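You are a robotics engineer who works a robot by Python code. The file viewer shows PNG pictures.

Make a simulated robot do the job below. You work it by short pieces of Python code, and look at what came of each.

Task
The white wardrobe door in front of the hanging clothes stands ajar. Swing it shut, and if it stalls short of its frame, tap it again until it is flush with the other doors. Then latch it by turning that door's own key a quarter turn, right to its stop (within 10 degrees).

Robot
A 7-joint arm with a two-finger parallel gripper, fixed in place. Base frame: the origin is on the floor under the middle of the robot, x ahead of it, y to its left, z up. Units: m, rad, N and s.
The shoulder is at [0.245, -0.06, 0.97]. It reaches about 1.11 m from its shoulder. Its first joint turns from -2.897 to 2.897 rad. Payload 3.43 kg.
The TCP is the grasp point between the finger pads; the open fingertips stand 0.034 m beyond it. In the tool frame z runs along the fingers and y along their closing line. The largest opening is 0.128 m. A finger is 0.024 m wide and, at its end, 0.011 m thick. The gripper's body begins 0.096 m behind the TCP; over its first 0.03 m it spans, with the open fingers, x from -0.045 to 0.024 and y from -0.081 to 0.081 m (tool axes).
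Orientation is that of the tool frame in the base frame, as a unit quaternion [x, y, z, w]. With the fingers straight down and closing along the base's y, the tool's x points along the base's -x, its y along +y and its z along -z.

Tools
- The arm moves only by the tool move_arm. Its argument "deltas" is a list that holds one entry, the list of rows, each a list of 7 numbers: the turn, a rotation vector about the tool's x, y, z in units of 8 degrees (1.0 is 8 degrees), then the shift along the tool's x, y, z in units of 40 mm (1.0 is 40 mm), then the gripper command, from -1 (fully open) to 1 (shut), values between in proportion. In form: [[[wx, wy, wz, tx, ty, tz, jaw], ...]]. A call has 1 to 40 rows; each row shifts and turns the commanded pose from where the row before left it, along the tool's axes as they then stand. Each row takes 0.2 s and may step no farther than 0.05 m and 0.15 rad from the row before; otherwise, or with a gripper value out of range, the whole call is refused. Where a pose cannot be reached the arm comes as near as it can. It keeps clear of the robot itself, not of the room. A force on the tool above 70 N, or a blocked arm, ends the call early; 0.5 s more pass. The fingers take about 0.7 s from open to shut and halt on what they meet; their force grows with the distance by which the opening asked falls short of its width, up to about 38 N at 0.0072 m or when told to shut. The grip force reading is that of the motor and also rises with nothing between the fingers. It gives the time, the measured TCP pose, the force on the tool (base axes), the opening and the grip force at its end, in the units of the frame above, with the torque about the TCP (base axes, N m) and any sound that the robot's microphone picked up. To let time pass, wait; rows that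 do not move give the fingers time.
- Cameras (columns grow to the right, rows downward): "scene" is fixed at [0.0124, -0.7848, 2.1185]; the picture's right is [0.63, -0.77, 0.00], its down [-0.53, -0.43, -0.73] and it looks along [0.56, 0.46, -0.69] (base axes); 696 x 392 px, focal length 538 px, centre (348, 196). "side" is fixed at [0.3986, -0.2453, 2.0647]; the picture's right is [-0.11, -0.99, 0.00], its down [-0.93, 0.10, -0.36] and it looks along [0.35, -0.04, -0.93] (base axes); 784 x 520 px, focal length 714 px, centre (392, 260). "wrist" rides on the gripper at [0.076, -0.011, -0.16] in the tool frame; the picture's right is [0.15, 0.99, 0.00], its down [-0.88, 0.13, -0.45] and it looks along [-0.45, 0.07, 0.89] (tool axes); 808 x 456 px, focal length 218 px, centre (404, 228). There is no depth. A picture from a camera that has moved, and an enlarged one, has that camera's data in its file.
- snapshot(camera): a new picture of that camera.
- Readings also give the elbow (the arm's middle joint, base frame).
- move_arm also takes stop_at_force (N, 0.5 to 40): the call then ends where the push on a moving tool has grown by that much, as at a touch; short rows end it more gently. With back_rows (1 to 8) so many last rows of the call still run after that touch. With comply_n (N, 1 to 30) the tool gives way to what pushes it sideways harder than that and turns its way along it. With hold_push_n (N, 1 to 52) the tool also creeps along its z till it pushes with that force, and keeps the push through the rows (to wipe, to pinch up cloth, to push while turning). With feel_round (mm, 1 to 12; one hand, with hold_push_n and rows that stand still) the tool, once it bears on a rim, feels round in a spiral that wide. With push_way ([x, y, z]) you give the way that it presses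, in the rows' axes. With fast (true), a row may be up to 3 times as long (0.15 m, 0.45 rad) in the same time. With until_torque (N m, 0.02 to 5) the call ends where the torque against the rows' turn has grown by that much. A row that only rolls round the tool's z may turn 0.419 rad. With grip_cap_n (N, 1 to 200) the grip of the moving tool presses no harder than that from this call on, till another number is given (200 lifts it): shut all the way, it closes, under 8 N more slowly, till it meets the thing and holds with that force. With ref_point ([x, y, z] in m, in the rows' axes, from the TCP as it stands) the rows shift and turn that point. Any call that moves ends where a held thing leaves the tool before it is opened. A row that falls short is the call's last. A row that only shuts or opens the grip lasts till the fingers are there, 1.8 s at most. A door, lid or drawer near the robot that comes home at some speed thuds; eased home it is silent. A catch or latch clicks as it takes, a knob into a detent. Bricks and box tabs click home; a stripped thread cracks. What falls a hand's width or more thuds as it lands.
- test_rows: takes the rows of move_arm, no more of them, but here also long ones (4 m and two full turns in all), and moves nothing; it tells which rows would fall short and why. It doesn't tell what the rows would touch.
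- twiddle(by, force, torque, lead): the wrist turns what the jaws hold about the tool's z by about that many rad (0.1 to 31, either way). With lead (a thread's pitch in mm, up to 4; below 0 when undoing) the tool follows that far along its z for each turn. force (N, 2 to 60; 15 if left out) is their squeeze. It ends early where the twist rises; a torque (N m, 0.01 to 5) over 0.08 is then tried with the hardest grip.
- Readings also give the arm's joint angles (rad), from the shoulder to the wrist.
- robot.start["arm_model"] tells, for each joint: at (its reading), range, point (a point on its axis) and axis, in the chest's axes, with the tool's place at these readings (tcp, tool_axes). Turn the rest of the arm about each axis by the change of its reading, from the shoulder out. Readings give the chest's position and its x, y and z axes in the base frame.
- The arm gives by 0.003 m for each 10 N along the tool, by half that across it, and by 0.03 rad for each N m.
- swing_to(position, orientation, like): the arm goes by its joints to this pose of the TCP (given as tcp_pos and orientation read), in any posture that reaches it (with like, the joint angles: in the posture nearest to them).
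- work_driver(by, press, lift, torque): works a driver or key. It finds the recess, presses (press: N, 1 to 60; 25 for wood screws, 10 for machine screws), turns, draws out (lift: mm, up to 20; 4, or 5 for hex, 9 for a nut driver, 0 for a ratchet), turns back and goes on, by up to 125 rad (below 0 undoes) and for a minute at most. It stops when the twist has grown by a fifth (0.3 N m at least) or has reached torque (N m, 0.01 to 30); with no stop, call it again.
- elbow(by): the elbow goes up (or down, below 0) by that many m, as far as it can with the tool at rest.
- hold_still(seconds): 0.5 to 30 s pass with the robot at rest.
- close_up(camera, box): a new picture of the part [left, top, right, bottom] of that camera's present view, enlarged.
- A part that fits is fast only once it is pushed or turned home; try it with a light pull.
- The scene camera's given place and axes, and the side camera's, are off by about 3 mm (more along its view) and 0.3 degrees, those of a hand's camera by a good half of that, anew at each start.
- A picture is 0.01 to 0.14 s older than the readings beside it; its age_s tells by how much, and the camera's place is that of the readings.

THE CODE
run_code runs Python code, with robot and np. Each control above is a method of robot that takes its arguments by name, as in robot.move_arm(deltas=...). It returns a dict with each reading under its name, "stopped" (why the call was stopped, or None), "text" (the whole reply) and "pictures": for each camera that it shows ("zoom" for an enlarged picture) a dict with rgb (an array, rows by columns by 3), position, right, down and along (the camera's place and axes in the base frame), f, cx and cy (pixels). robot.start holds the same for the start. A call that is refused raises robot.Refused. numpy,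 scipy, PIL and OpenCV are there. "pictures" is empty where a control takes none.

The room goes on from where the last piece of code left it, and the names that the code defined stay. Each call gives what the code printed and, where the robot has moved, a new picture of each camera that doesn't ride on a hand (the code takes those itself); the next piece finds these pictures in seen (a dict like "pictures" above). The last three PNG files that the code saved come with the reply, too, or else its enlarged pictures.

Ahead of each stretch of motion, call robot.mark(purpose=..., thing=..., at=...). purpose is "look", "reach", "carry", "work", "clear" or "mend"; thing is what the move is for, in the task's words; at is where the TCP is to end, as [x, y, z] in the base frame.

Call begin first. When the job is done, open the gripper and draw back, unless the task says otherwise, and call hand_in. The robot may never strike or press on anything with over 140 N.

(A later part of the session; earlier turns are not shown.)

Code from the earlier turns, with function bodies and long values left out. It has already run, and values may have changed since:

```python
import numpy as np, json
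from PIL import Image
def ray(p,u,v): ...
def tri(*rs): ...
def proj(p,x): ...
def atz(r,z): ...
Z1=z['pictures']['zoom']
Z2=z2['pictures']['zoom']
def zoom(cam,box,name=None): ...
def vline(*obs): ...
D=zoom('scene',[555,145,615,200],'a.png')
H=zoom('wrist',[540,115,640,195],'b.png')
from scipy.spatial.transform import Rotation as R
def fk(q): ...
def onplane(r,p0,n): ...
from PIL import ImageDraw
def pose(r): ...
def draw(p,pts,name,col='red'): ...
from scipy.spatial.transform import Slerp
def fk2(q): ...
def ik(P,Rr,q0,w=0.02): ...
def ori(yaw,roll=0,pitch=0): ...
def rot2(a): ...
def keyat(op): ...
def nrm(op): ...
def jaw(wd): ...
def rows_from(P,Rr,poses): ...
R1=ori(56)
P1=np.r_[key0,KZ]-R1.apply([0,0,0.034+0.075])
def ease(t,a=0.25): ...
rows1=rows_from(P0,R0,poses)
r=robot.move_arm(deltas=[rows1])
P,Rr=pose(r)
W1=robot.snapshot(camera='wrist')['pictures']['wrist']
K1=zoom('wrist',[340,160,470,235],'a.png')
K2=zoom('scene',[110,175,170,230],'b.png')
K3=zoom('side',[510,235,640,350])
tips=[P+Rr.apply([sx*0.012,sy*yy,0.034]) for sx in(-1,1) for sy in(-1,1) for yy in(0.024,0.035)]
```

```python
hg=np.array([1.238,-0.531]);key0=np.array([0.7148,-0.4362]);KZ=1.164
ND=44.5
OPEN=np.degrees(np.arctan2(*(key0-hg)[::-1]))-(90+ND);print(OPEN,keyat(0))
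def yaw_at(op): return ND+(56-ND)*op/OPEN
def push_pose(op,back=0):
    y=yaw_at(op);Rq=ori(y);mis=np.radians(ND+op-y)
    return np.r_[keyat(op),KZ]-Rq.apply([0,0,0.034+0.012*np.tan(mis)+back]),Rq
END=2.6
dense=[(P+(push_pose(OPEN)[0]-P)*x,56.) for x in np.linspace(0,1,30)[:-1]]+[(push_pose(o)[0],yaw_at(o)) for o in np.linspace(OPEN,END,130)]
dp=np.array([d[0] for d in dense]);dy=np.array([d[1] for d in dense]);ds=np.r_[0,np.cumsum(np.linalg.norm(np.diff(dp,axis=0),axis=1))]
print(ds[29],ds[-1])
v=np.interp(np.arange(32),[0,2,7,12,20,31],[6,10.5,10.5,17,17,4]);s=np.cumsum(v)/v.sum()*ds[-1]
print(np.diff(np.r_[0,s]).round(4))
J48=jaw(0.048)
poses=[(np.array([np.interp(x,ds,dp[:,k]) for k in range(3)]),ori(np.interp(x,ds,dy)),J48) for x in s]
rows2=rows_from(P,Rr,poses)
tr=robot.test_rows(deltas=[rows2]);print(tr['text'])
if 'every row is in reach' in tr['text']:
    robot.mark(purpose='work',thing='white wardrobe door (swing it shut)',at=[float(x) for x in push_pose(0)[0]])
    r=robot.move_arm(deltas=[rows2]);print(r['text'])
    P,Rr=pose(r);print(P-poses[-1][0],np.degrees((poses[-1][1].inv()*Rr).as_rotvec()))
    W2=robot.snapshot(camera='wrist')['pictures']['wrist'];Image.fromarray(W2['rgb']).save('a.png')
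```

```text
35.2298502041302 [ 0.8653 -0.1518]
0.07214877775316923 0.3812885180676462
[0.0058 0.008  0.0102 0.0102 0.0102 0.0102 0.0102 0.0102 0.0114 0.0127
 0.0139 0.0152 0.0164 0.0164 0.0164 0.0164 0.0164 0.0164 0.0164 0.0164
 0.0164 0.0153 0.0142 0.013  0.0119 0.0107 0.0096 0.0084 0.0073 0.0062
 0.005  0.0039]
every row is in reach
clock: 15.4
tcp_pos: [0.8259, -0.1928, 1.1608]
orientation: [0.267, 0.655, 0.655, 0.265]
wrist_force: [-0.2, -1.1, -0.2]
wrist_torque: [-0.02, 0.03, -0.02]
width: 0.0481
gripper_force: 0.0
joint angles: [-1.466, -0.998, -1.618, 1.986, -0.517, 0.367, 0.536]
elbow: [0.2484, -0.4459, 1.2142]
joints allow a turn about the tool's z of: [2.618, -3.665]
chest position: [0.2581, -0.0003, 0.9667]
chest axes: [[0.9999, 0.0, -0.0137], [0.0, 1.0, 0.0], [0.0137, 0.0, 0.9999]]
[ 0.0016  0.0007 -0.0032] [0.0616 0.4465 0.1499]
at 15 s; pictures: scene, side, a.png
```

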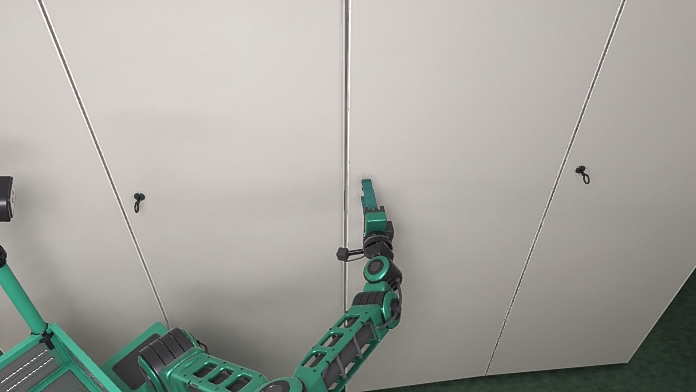

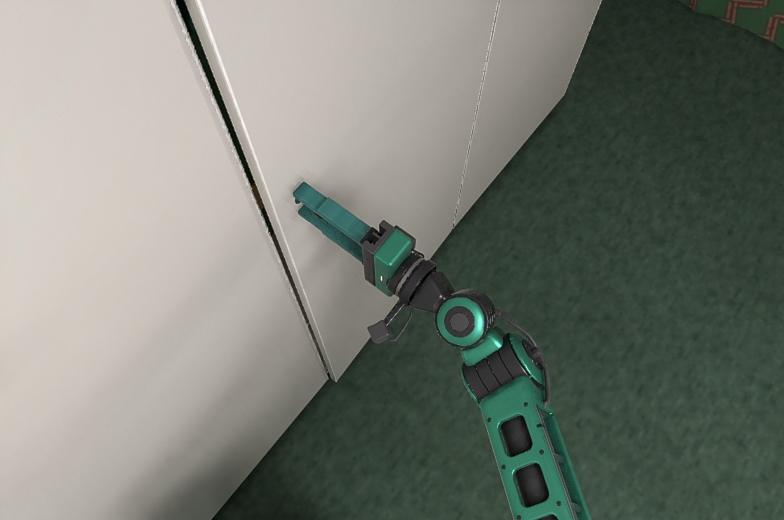

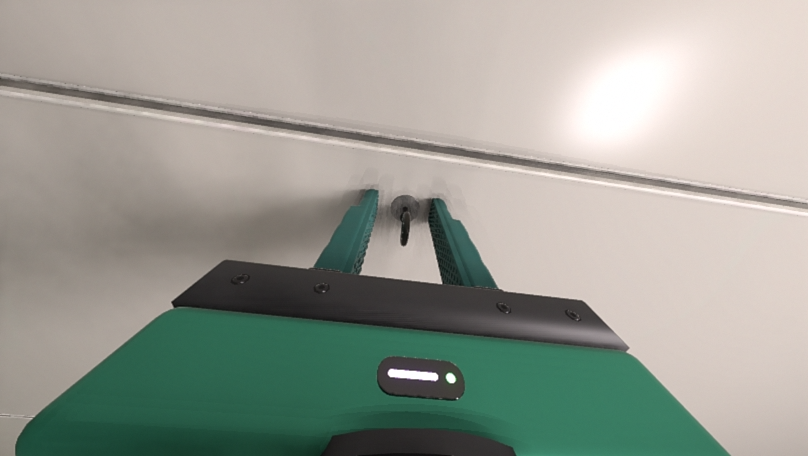

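```python
Rt=ori(ND)
d=np.r_[nrm(0.8),0]
poses=[(P+d*0.0045*(i+1),Slerp([0,1],R.concatenate([Rr,Rt]))(min(1,(i+1)/4)),J48) for i in range(8)]
rows3=rows_from(P,Rr,poses)
Pb=P.copy()
r=robot.move_arm(deltas=[rows3],stop_at_force=10);print(r['text'])
P,Rr=pose(r);print((P-Pb)@d,np.degrees((Rt.inv()*Rr).as_rotvec()))
W3=robot.snapshot(camera='wrist')['pictures']['wrist'];Image.fromarray(W3['rgb']).save('a.png')
L1=zoom('side',[290,340,380,400],'b.png')
L2=zoom('wrist',[340,130,470,260],'c.png')
```

```text
clock: 17.5
tcp_pos: [0.8409, -0.175, 1.1623]
orientation: [0.274, 0.652, 0.651, 0.275]
wrist_force: [-2.8, -3.0, -0.5]
wrist_torque: [0.05, -0.05, 0.05]
width: 0.0481
gripper_force: 0.1
joint angles: [-1.506, -0.983, -1.618, 1.995, -0.49, 0.297, 0.527]
elbow: [0.263, -0.442, 1.2212]
joints allow a turn about the tool's z of: [2.618, -3.665]
chest position: [0.258, -0.0004, 0.9667]
chest axes: [[0.9999, 0.0, -0.0136], [0.0, 1.0, 0.0002], [0.0136, -0.0002, 0.9999]]
heard: click
stopped in row 8: the force on the tool changed by as much as was asked; the commanded pose now lies on the row's line, as far along as the tool got
0.0232125638051644 [ 0.0434 -0.1948 -0.1061]
at 17 s; pictures: scene, side, a.png, b.png, c.png
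```

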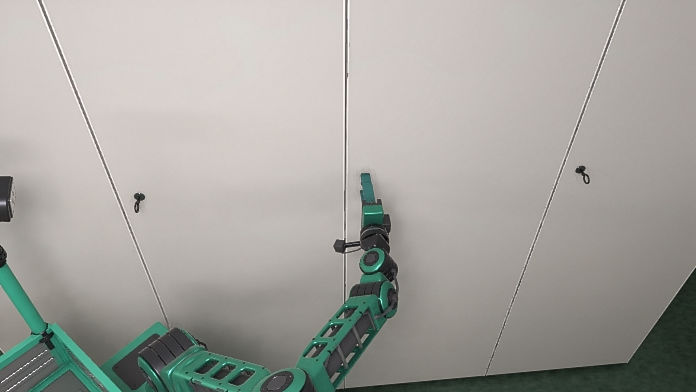

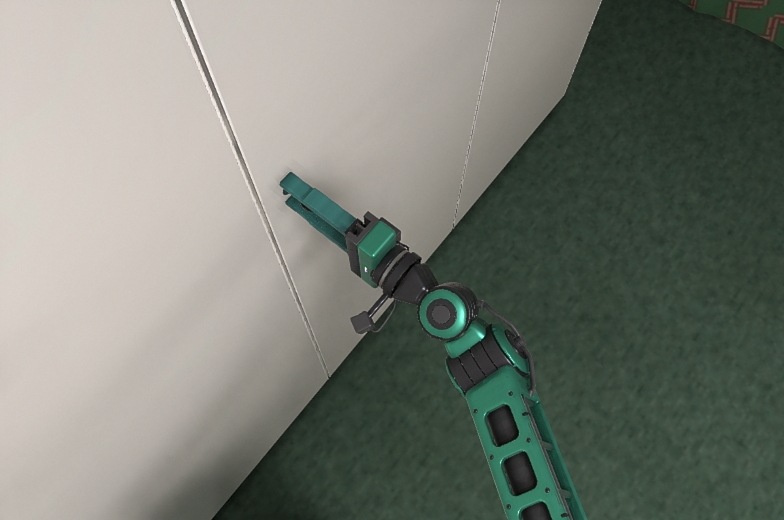

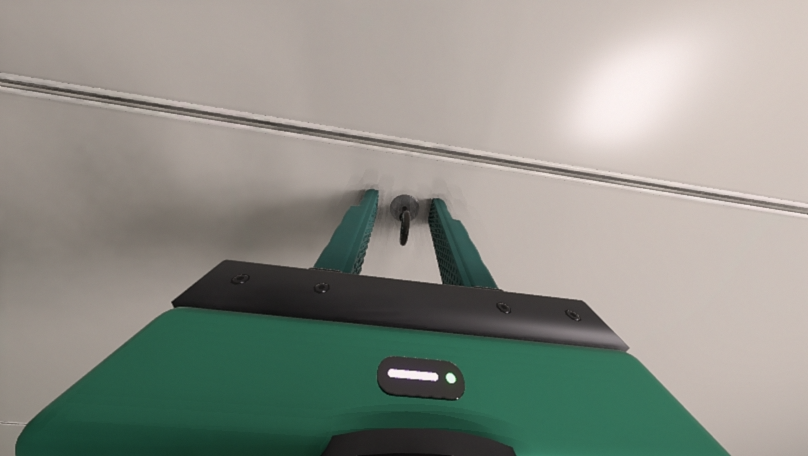

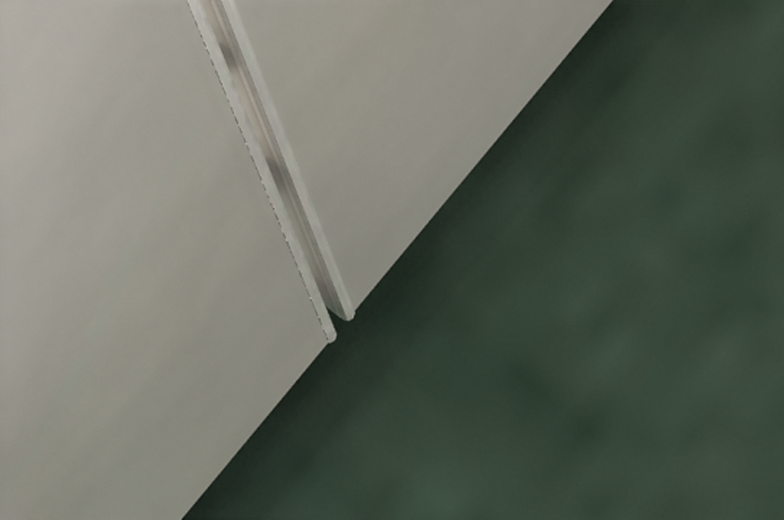

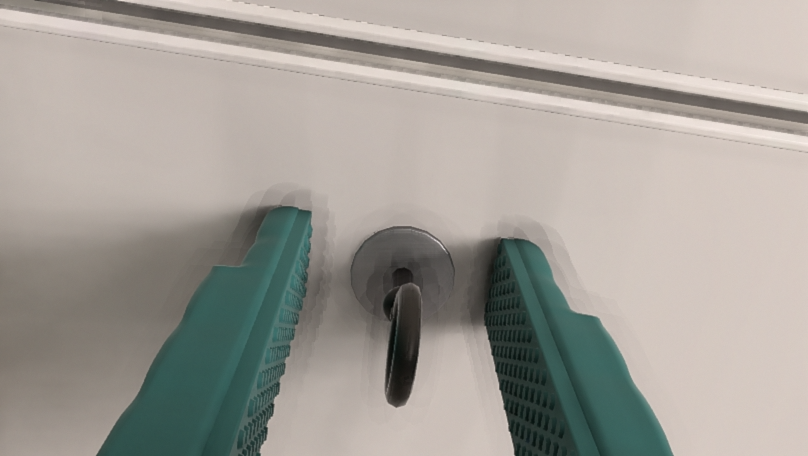

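```python
def tool_plane(p,u,v,zt,P,Rr):
    o,d=ray(p,u,v);o=Rr.inv().apply(o-P);d=Rr.inv().apply(d);return o+d*(zt-o[2])/d[2]
print('esc centre',tool_plane(L2,403,273,0.032,P,Rr),'stem',tool_plane(L2,402,277,0.032,P,Rr))
print('finger corners',tool_plane(L2,311,211,0.034,P,Rr),tool_plane(L2,500,239,0.034,P,Rr))
print('ring end',tool_plane(L2,397,399,-0.017,P,Rr))
print('esc L/R',tool_plane(L2,351,268,0.033,P,Rr),tool_plane(L2,455,280,0.033,P,Rr),tool_plane(L2,408,226,0.033,P,Rr))
pts=np.array([atz(ray(L1,*x),0.06)[:2] for x in((181,519),(328,343),(355,314),(612,0))]+[atz(ray(seen['side'],*x),0.06)[:2] for x in((211,519),(565,95))])
nn=np.array([np.cos(np.radians(45.1)),np.sin(np.radians(45.1))]);print(pts@nn)
print(np.degrees(np.arctan2(*(pts[5]-pts[4])[::-1])))
print('tip plane',(P+Rr.apply([0,0,0.034])))
L3=zoom('side',[240,140,340,240],'b.png')
im=Image.fromarray(L2['rgb']);dr=ImageDraw.Draw(im)
for a in np.linspace(0,2*np.pi,40):
    x,y=proj(L2,P+Rr.apply([0.0105*np.sin(a),0,0.034-0.041+0.0135*np.cos(a)]));dr.ellipse([x-1,y-1,x+1,y+1],outline='red')
x,y=proj(L2,P+Rr.apply([0,0,0.032]));dr.ellipse([x-2,y-2,x+2,y+2],outline='yellow')
im.save('a.png')
```

```text
esc centre [0.     0.0004 0.032 ] stem [-0.0012  0.0003  0.032 ]
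finger corners [ 0.0128 -0.0257  0.034 ] [0.0126 0.0245 0.034 ]
ring end [-0.0097  0.0004 -0.017 ]
esc L/R [-0.001  -0.0135  0.033 ] [-0.0003  0.0146  0.033 ] [ 0.0128 -0.0002  0.033 ]
[0.4997 0.4995 0.4988 0.4998 0.5011 0.497 ]
-45.0409957572176
tip plane [ 0.8652 -0.1513  1.1623]
at 17 s; pictures: b.png, a.png
```

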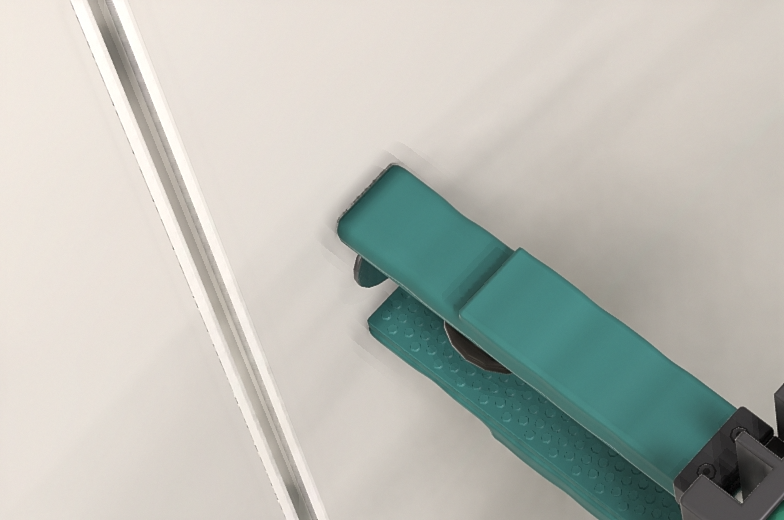

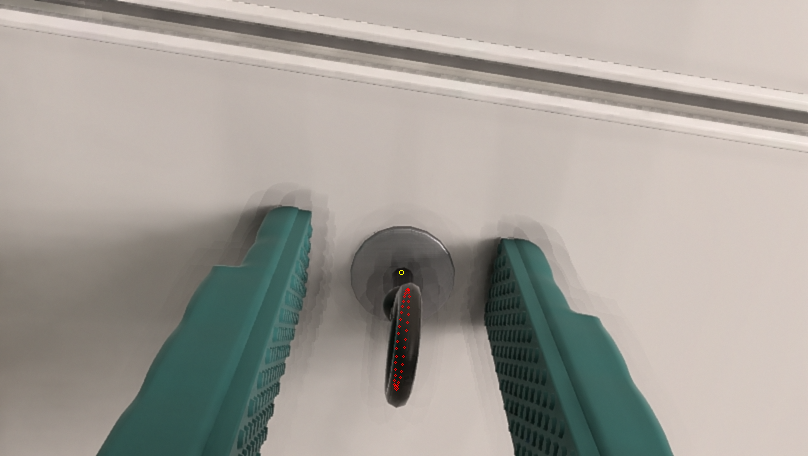

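```python
Pface=P+Rr.apply([-0.0007,0.0007,0.034])
Rg=Rr*R.from_euler('y',0.5,degrees=True)
Pg=Pface-Rg.apply([0,0,0.034+0.030])
sl=Slerp([0,1],R.concatenate([Rr,Rg]))
poses=[(P+(Pg-P)*x,sl(x),j) for x,j in((0.25,jaw(0.042)),(0.65,jaw(0.032)),(1,jaw(0.02)),(1,1.0),(1,1.0))]
robot.mark(purpose='reach',thing="the door's key",at=[float(x) for x in Pg])
r=robot.move_arm(deltas=[rows_from(P,Rr,poses)]);print(r['text'])
P,Rr=pose(r);print(Rr.inv().apply(Pface-P))
M1=zoom('wrist',[340,140,470,260],'a.png');M2=zoom('side',[250,150,350,240],'b.png');M3=zoom('scene',[335,155,400,220],'c.png')
```

```text
clock: 19.8
tcp_pos: [0.8217, -0.1973, 1.163]
orientation: [0.272, 0.654, 0.652, 0.271]
wrist_force: [-1.8, 3.3, -3.0]
mean force: [-0.65, 0.29, -0.18]
wrist_torque: [0.2, -0.19, -0.53]
width: 0.006
gripper_force: 38.0
joint angles: [-1.447, -0.998, -1.607, 1.995, -0.51, 0.36, 0.534]
elbow: [0.2391, -0.4426, 1.2166]
joints allow a turn about the tool's z of: [2.618, -3.665]
chest position: [0.2582, -0.0003, 0.9666]
chest axes: [[0.9999, 0.0, -0.0139], [0.0, 1.0, 0.0], [0.0139, 0.0, 0.9999]]
[0.0012 0.0002 0.0633]
at 20 s; pictures: scene, side, a.png, b.png, c.png
```

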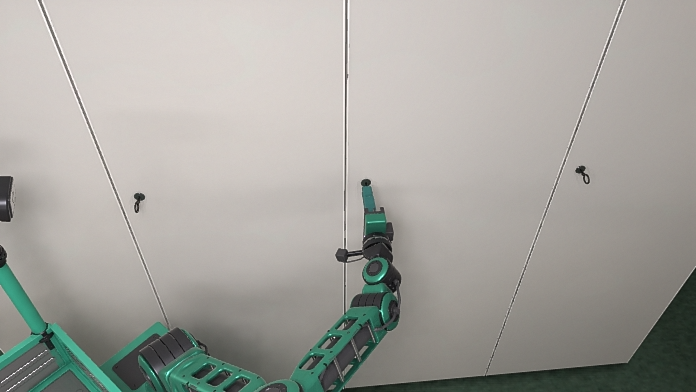

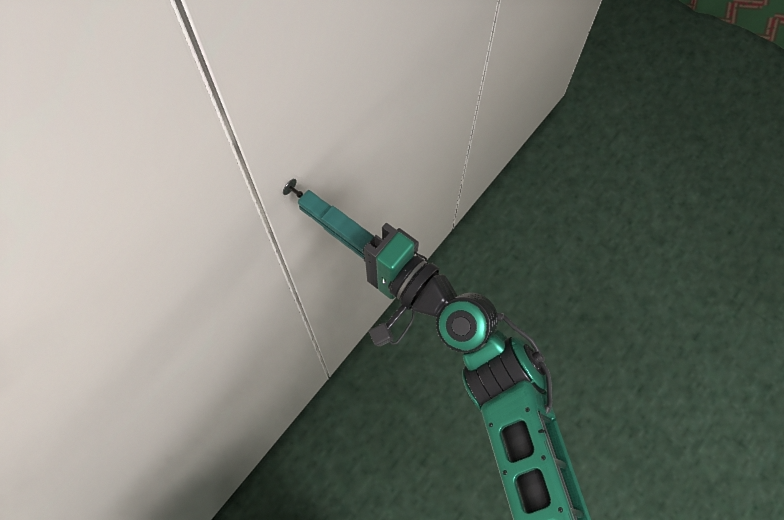

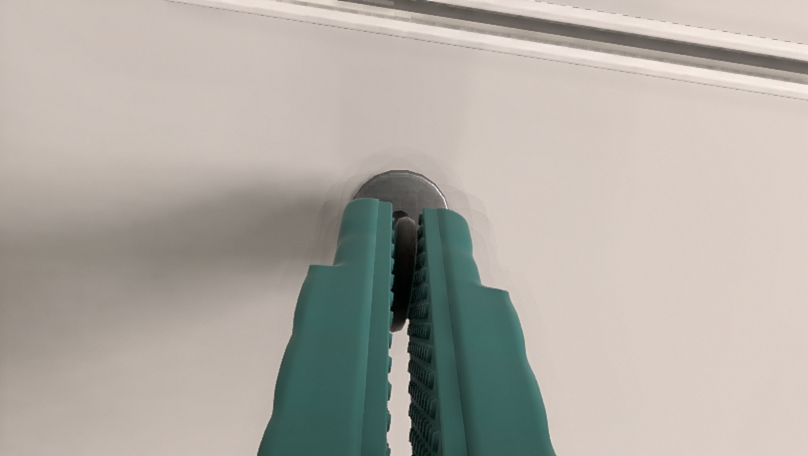

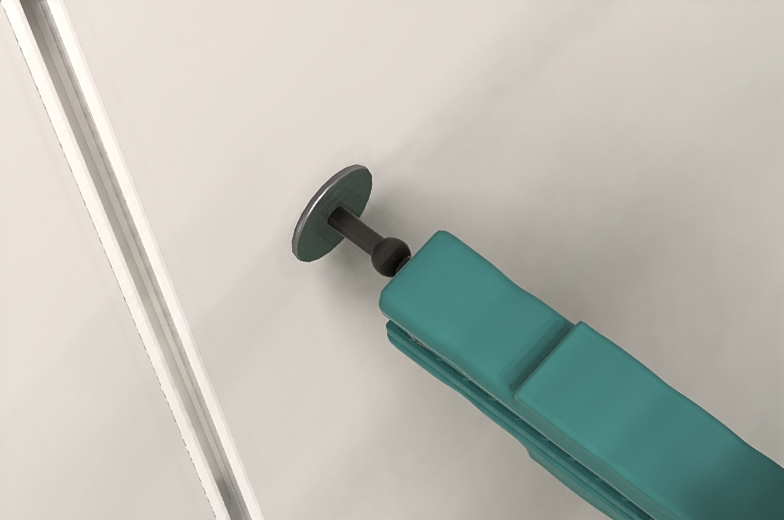

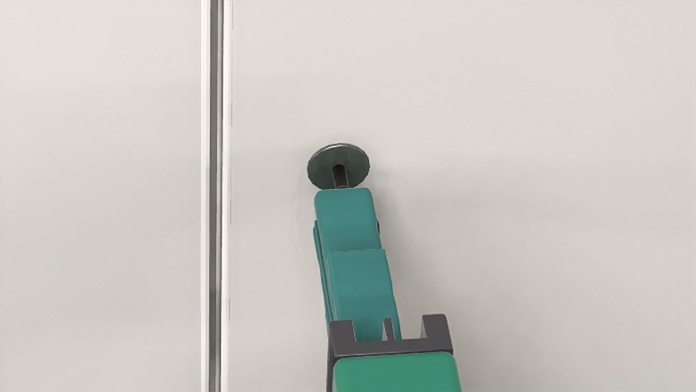

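```python
print('esc top',tool_plane(M1,404,170,0.062,P,Rr))
Pgr,Rgr=P.copy(),Rr
steps=[3,6,8,9,9,9,9,9,8,6,4,3,2.5,2,2,1.5,1.5]
print(sum(steps))
rows=[[0,0,-a/8,0,0,0,1.0] for a in steps]
print(robot.test_rows(deltas=[rows])['text'])
robot.mark(purpose='work',thing="the door's key (quarter turn to its stop)",at=[float(x) for x in P])
r=robot.move_arm(deltas=[rows],until_torque=0.4,ref_point=[0.0008,0.0002,0.02]);print(r['text'])
P,Rr=pose(r);print(np.degrees((Rgr.inv()*Rr).as_rotvec()),Rr.inv().apply(r['wrist_torque']),Rr.inv().apply(r['wrist_force']))
M1=zoom('wrist',[340,140,470,260],'a.png');M2=zoom('side',[250,150,350,240],'b.png');M3=zoom('scene',[335,155,400,220],'c.png')
```

```text
esc top [ 0.0143 -0.0008  0.062 ]
92.5
every row is in reach
clock: 23.7
tcp_pos: [0.8234, -0.198, 1.1607]
orientation: [-0.272, 0.654, 0.27, 0.653]
wrist_force: [0.5, -3.6, -5.6]
wrist_torque: [-0.09, 0.52, 0.22]
width: 0.006
gripper_force: 37.8
joint angles: [-1.48, -0.852, -1.792, 1.979, -0.742, 0.328, -0.974]
elbow: [0.2493, -0.4126, 1.2596]
joints allow a turn about the tool's z of: [4.189, -2.094]
chest position: [0.2584, -0.0005, 0.9666]
chest axes: [[0.9999, 0.0, -0.0141], [0.0, 1.0, 0.0003], [0.0141, -0.0003, 0.9999]]
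heard: click
stopped in row 17: the torque grew by the amount asked; the commanded pose is now the measured one
[ -0.1909   0.1216 -90.1316] [-0.2216  0.4306  0.3039] [ 5.6112 -2.8858 -2.181 ]
at 24 s; pictures: scene, side, a.png, b.png, c.png
```

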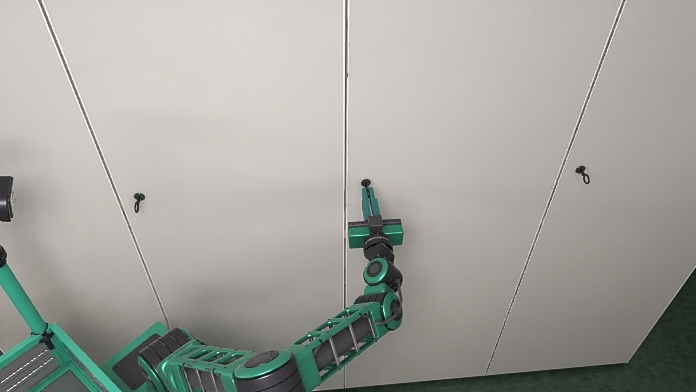

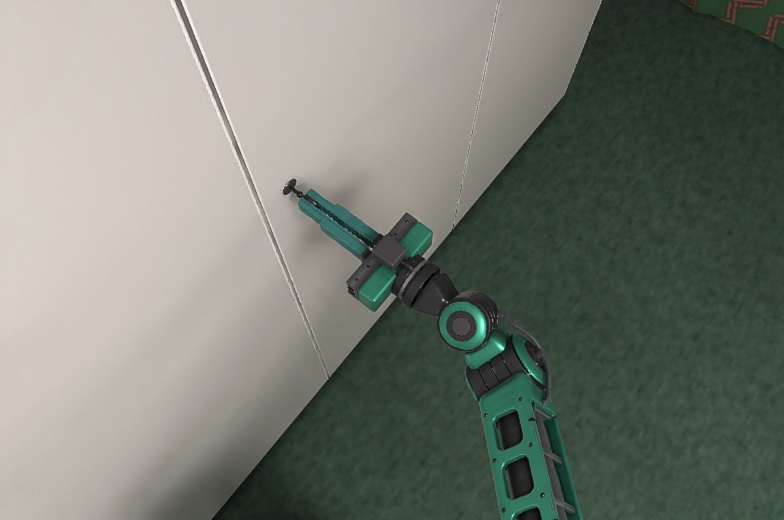

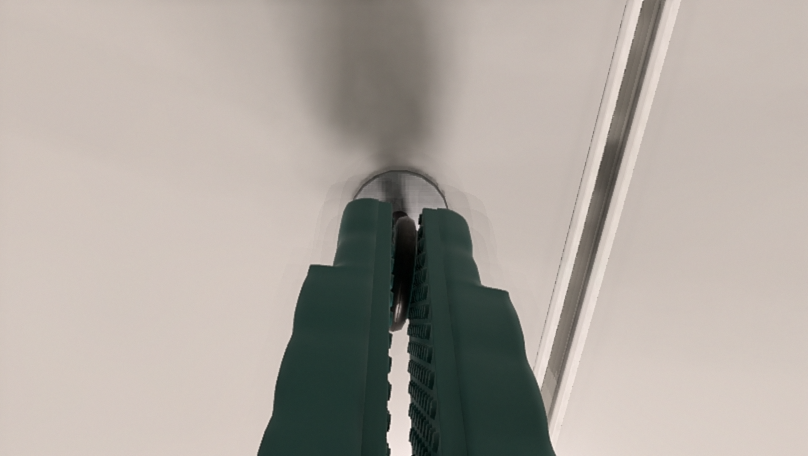

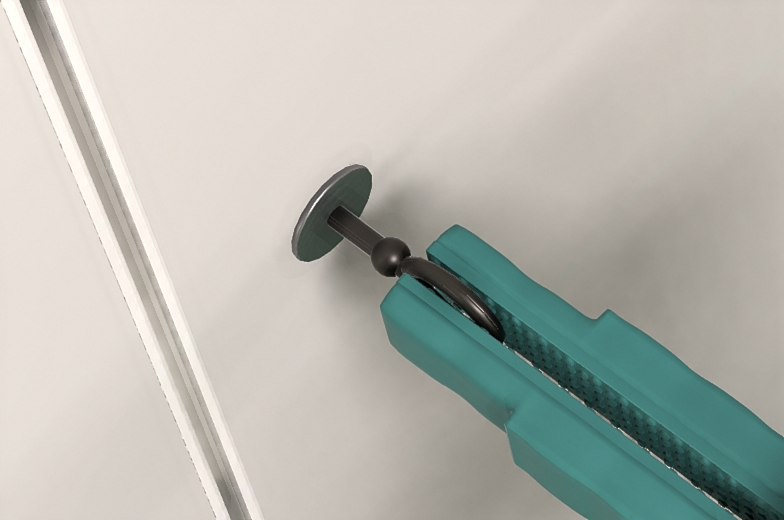

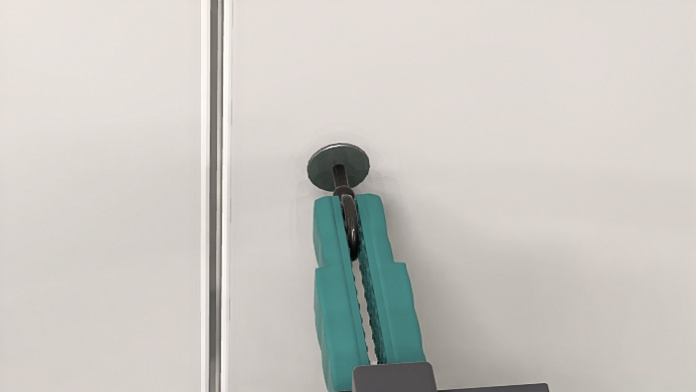

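```python
back=[0.006,0.014,0.022,0.026,0.024,0.018,0.010]
rows=[[0,0,0,0,0,0,jaw(0.05)]]+[[0,0,0,0,0,-b/0.04,j] for b,j in zip(back,np.linspace(jaw(0.06),-1,7))]
tr=robot.test_rows(deltas=[rows]);print(tr['text'])
robot.mark(purpose='clear',thing="the door's key",at=[float(x) for x in P-Rr.apply([0,0,sum(back)])])
r=robot.move_arm(deltas=[rows]);print(r['text'])
P,Rr=pose(r)
M1=zoom('wrist',[350,130,460,230],'a.png');M2=zoom('side',[240,150,340,230],'b.png');M3=zoom('side',[290,340,380,400],'c.png')
```

```text
every row is in reach
clock: 27.7
tcp_pos: [0.7361, -0.2805, 1.1603]
orientation: [-0.271, 0.653, 0.271, 0.653]
wrist_force: [0.3, 0.5, -0.1]
wrist_torque: [-0.01, 0.03, 0.01]
width: 0.1283
gripper_force: 0.0
joint angles: [-1.255, -0.895, -1.787, 1.974, -0.853, 0.538, -0.939]
elbow: [0.1701, -0.4154, 1.2464]
joints allow a turn about the tool's z of: [4.189, -2.094]
chest position: [0.258, -0.0004, 0.9667]
chest axes: [[0.9999, 0.0, -0.0137], [0.0, 1.0, 0.0001], [0.0137, -0.0001, 0.9999]]
at 28 s; pictures: scene, side, a.png, b.png, c.png
```

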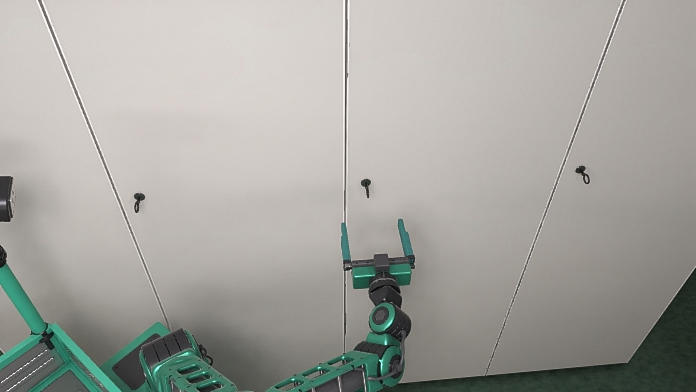

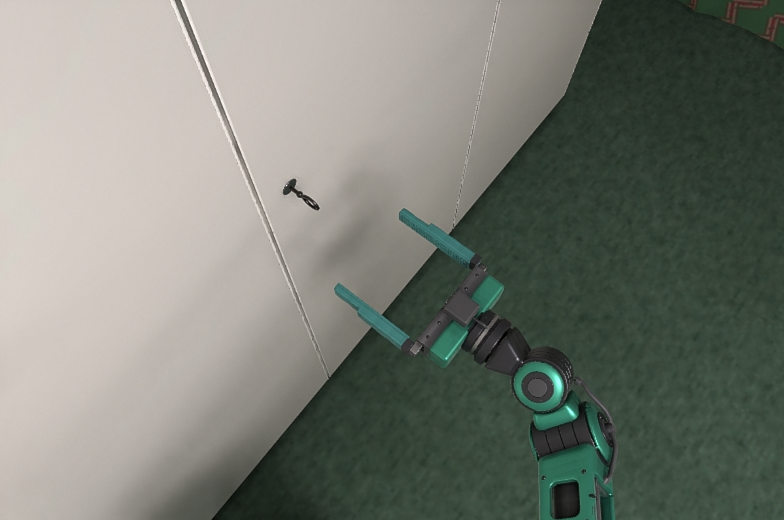

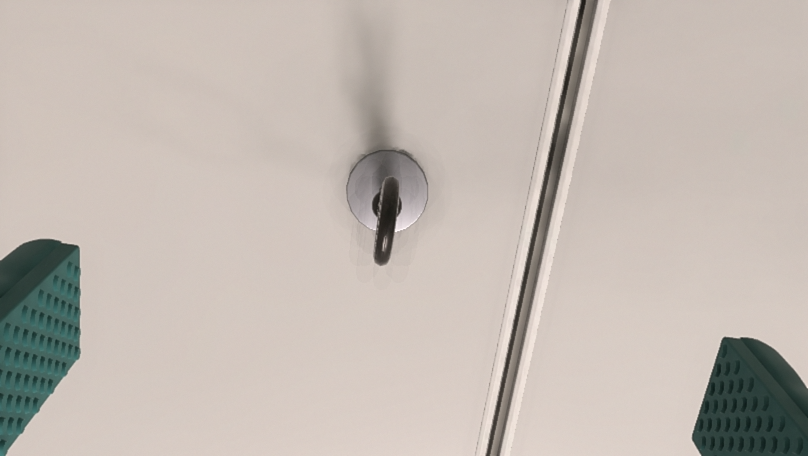

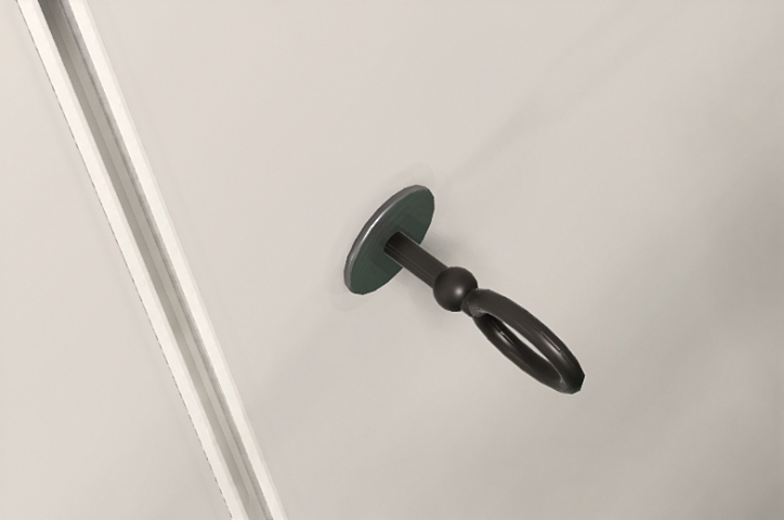

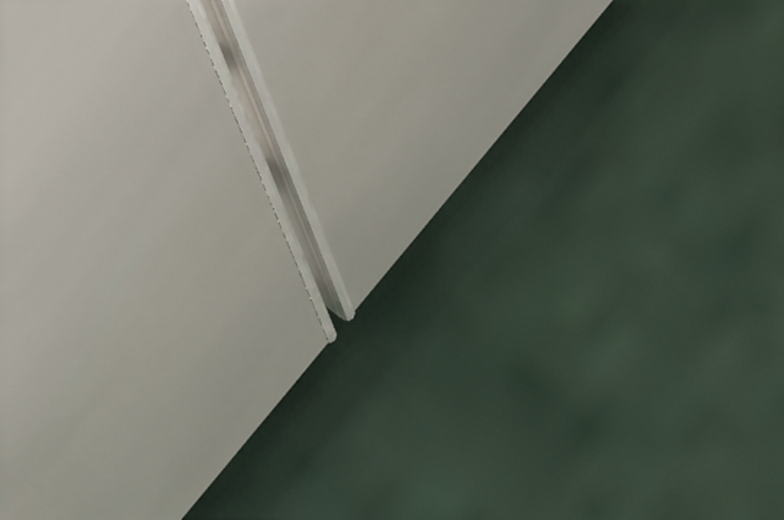

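```python
nn=np.array([np.cos(np.radians(45)),np.sin(np.radians(45))]);uu=np.array([nn[1],-nn[0]])
a=onplane(ray(M1,391,184),Pface[:2]-0.041*nn,nn);b=onplane(ray(M1,382,258),Pface[:2]-0.041*nn,nn)
dd=b-a;print(dd,'bow from vertical (deg)',np.degrees(np.arctan2(dd[:2]@uu,abs(dd[2]))))
```

```text
[-0.0003  0.0003  0.0228] bow from vertical (deg) -1.1473130324465703
at 28 s; pictures: none, as the robot has not moved
```

Request:
hand_in()

```text
Handed in.
```

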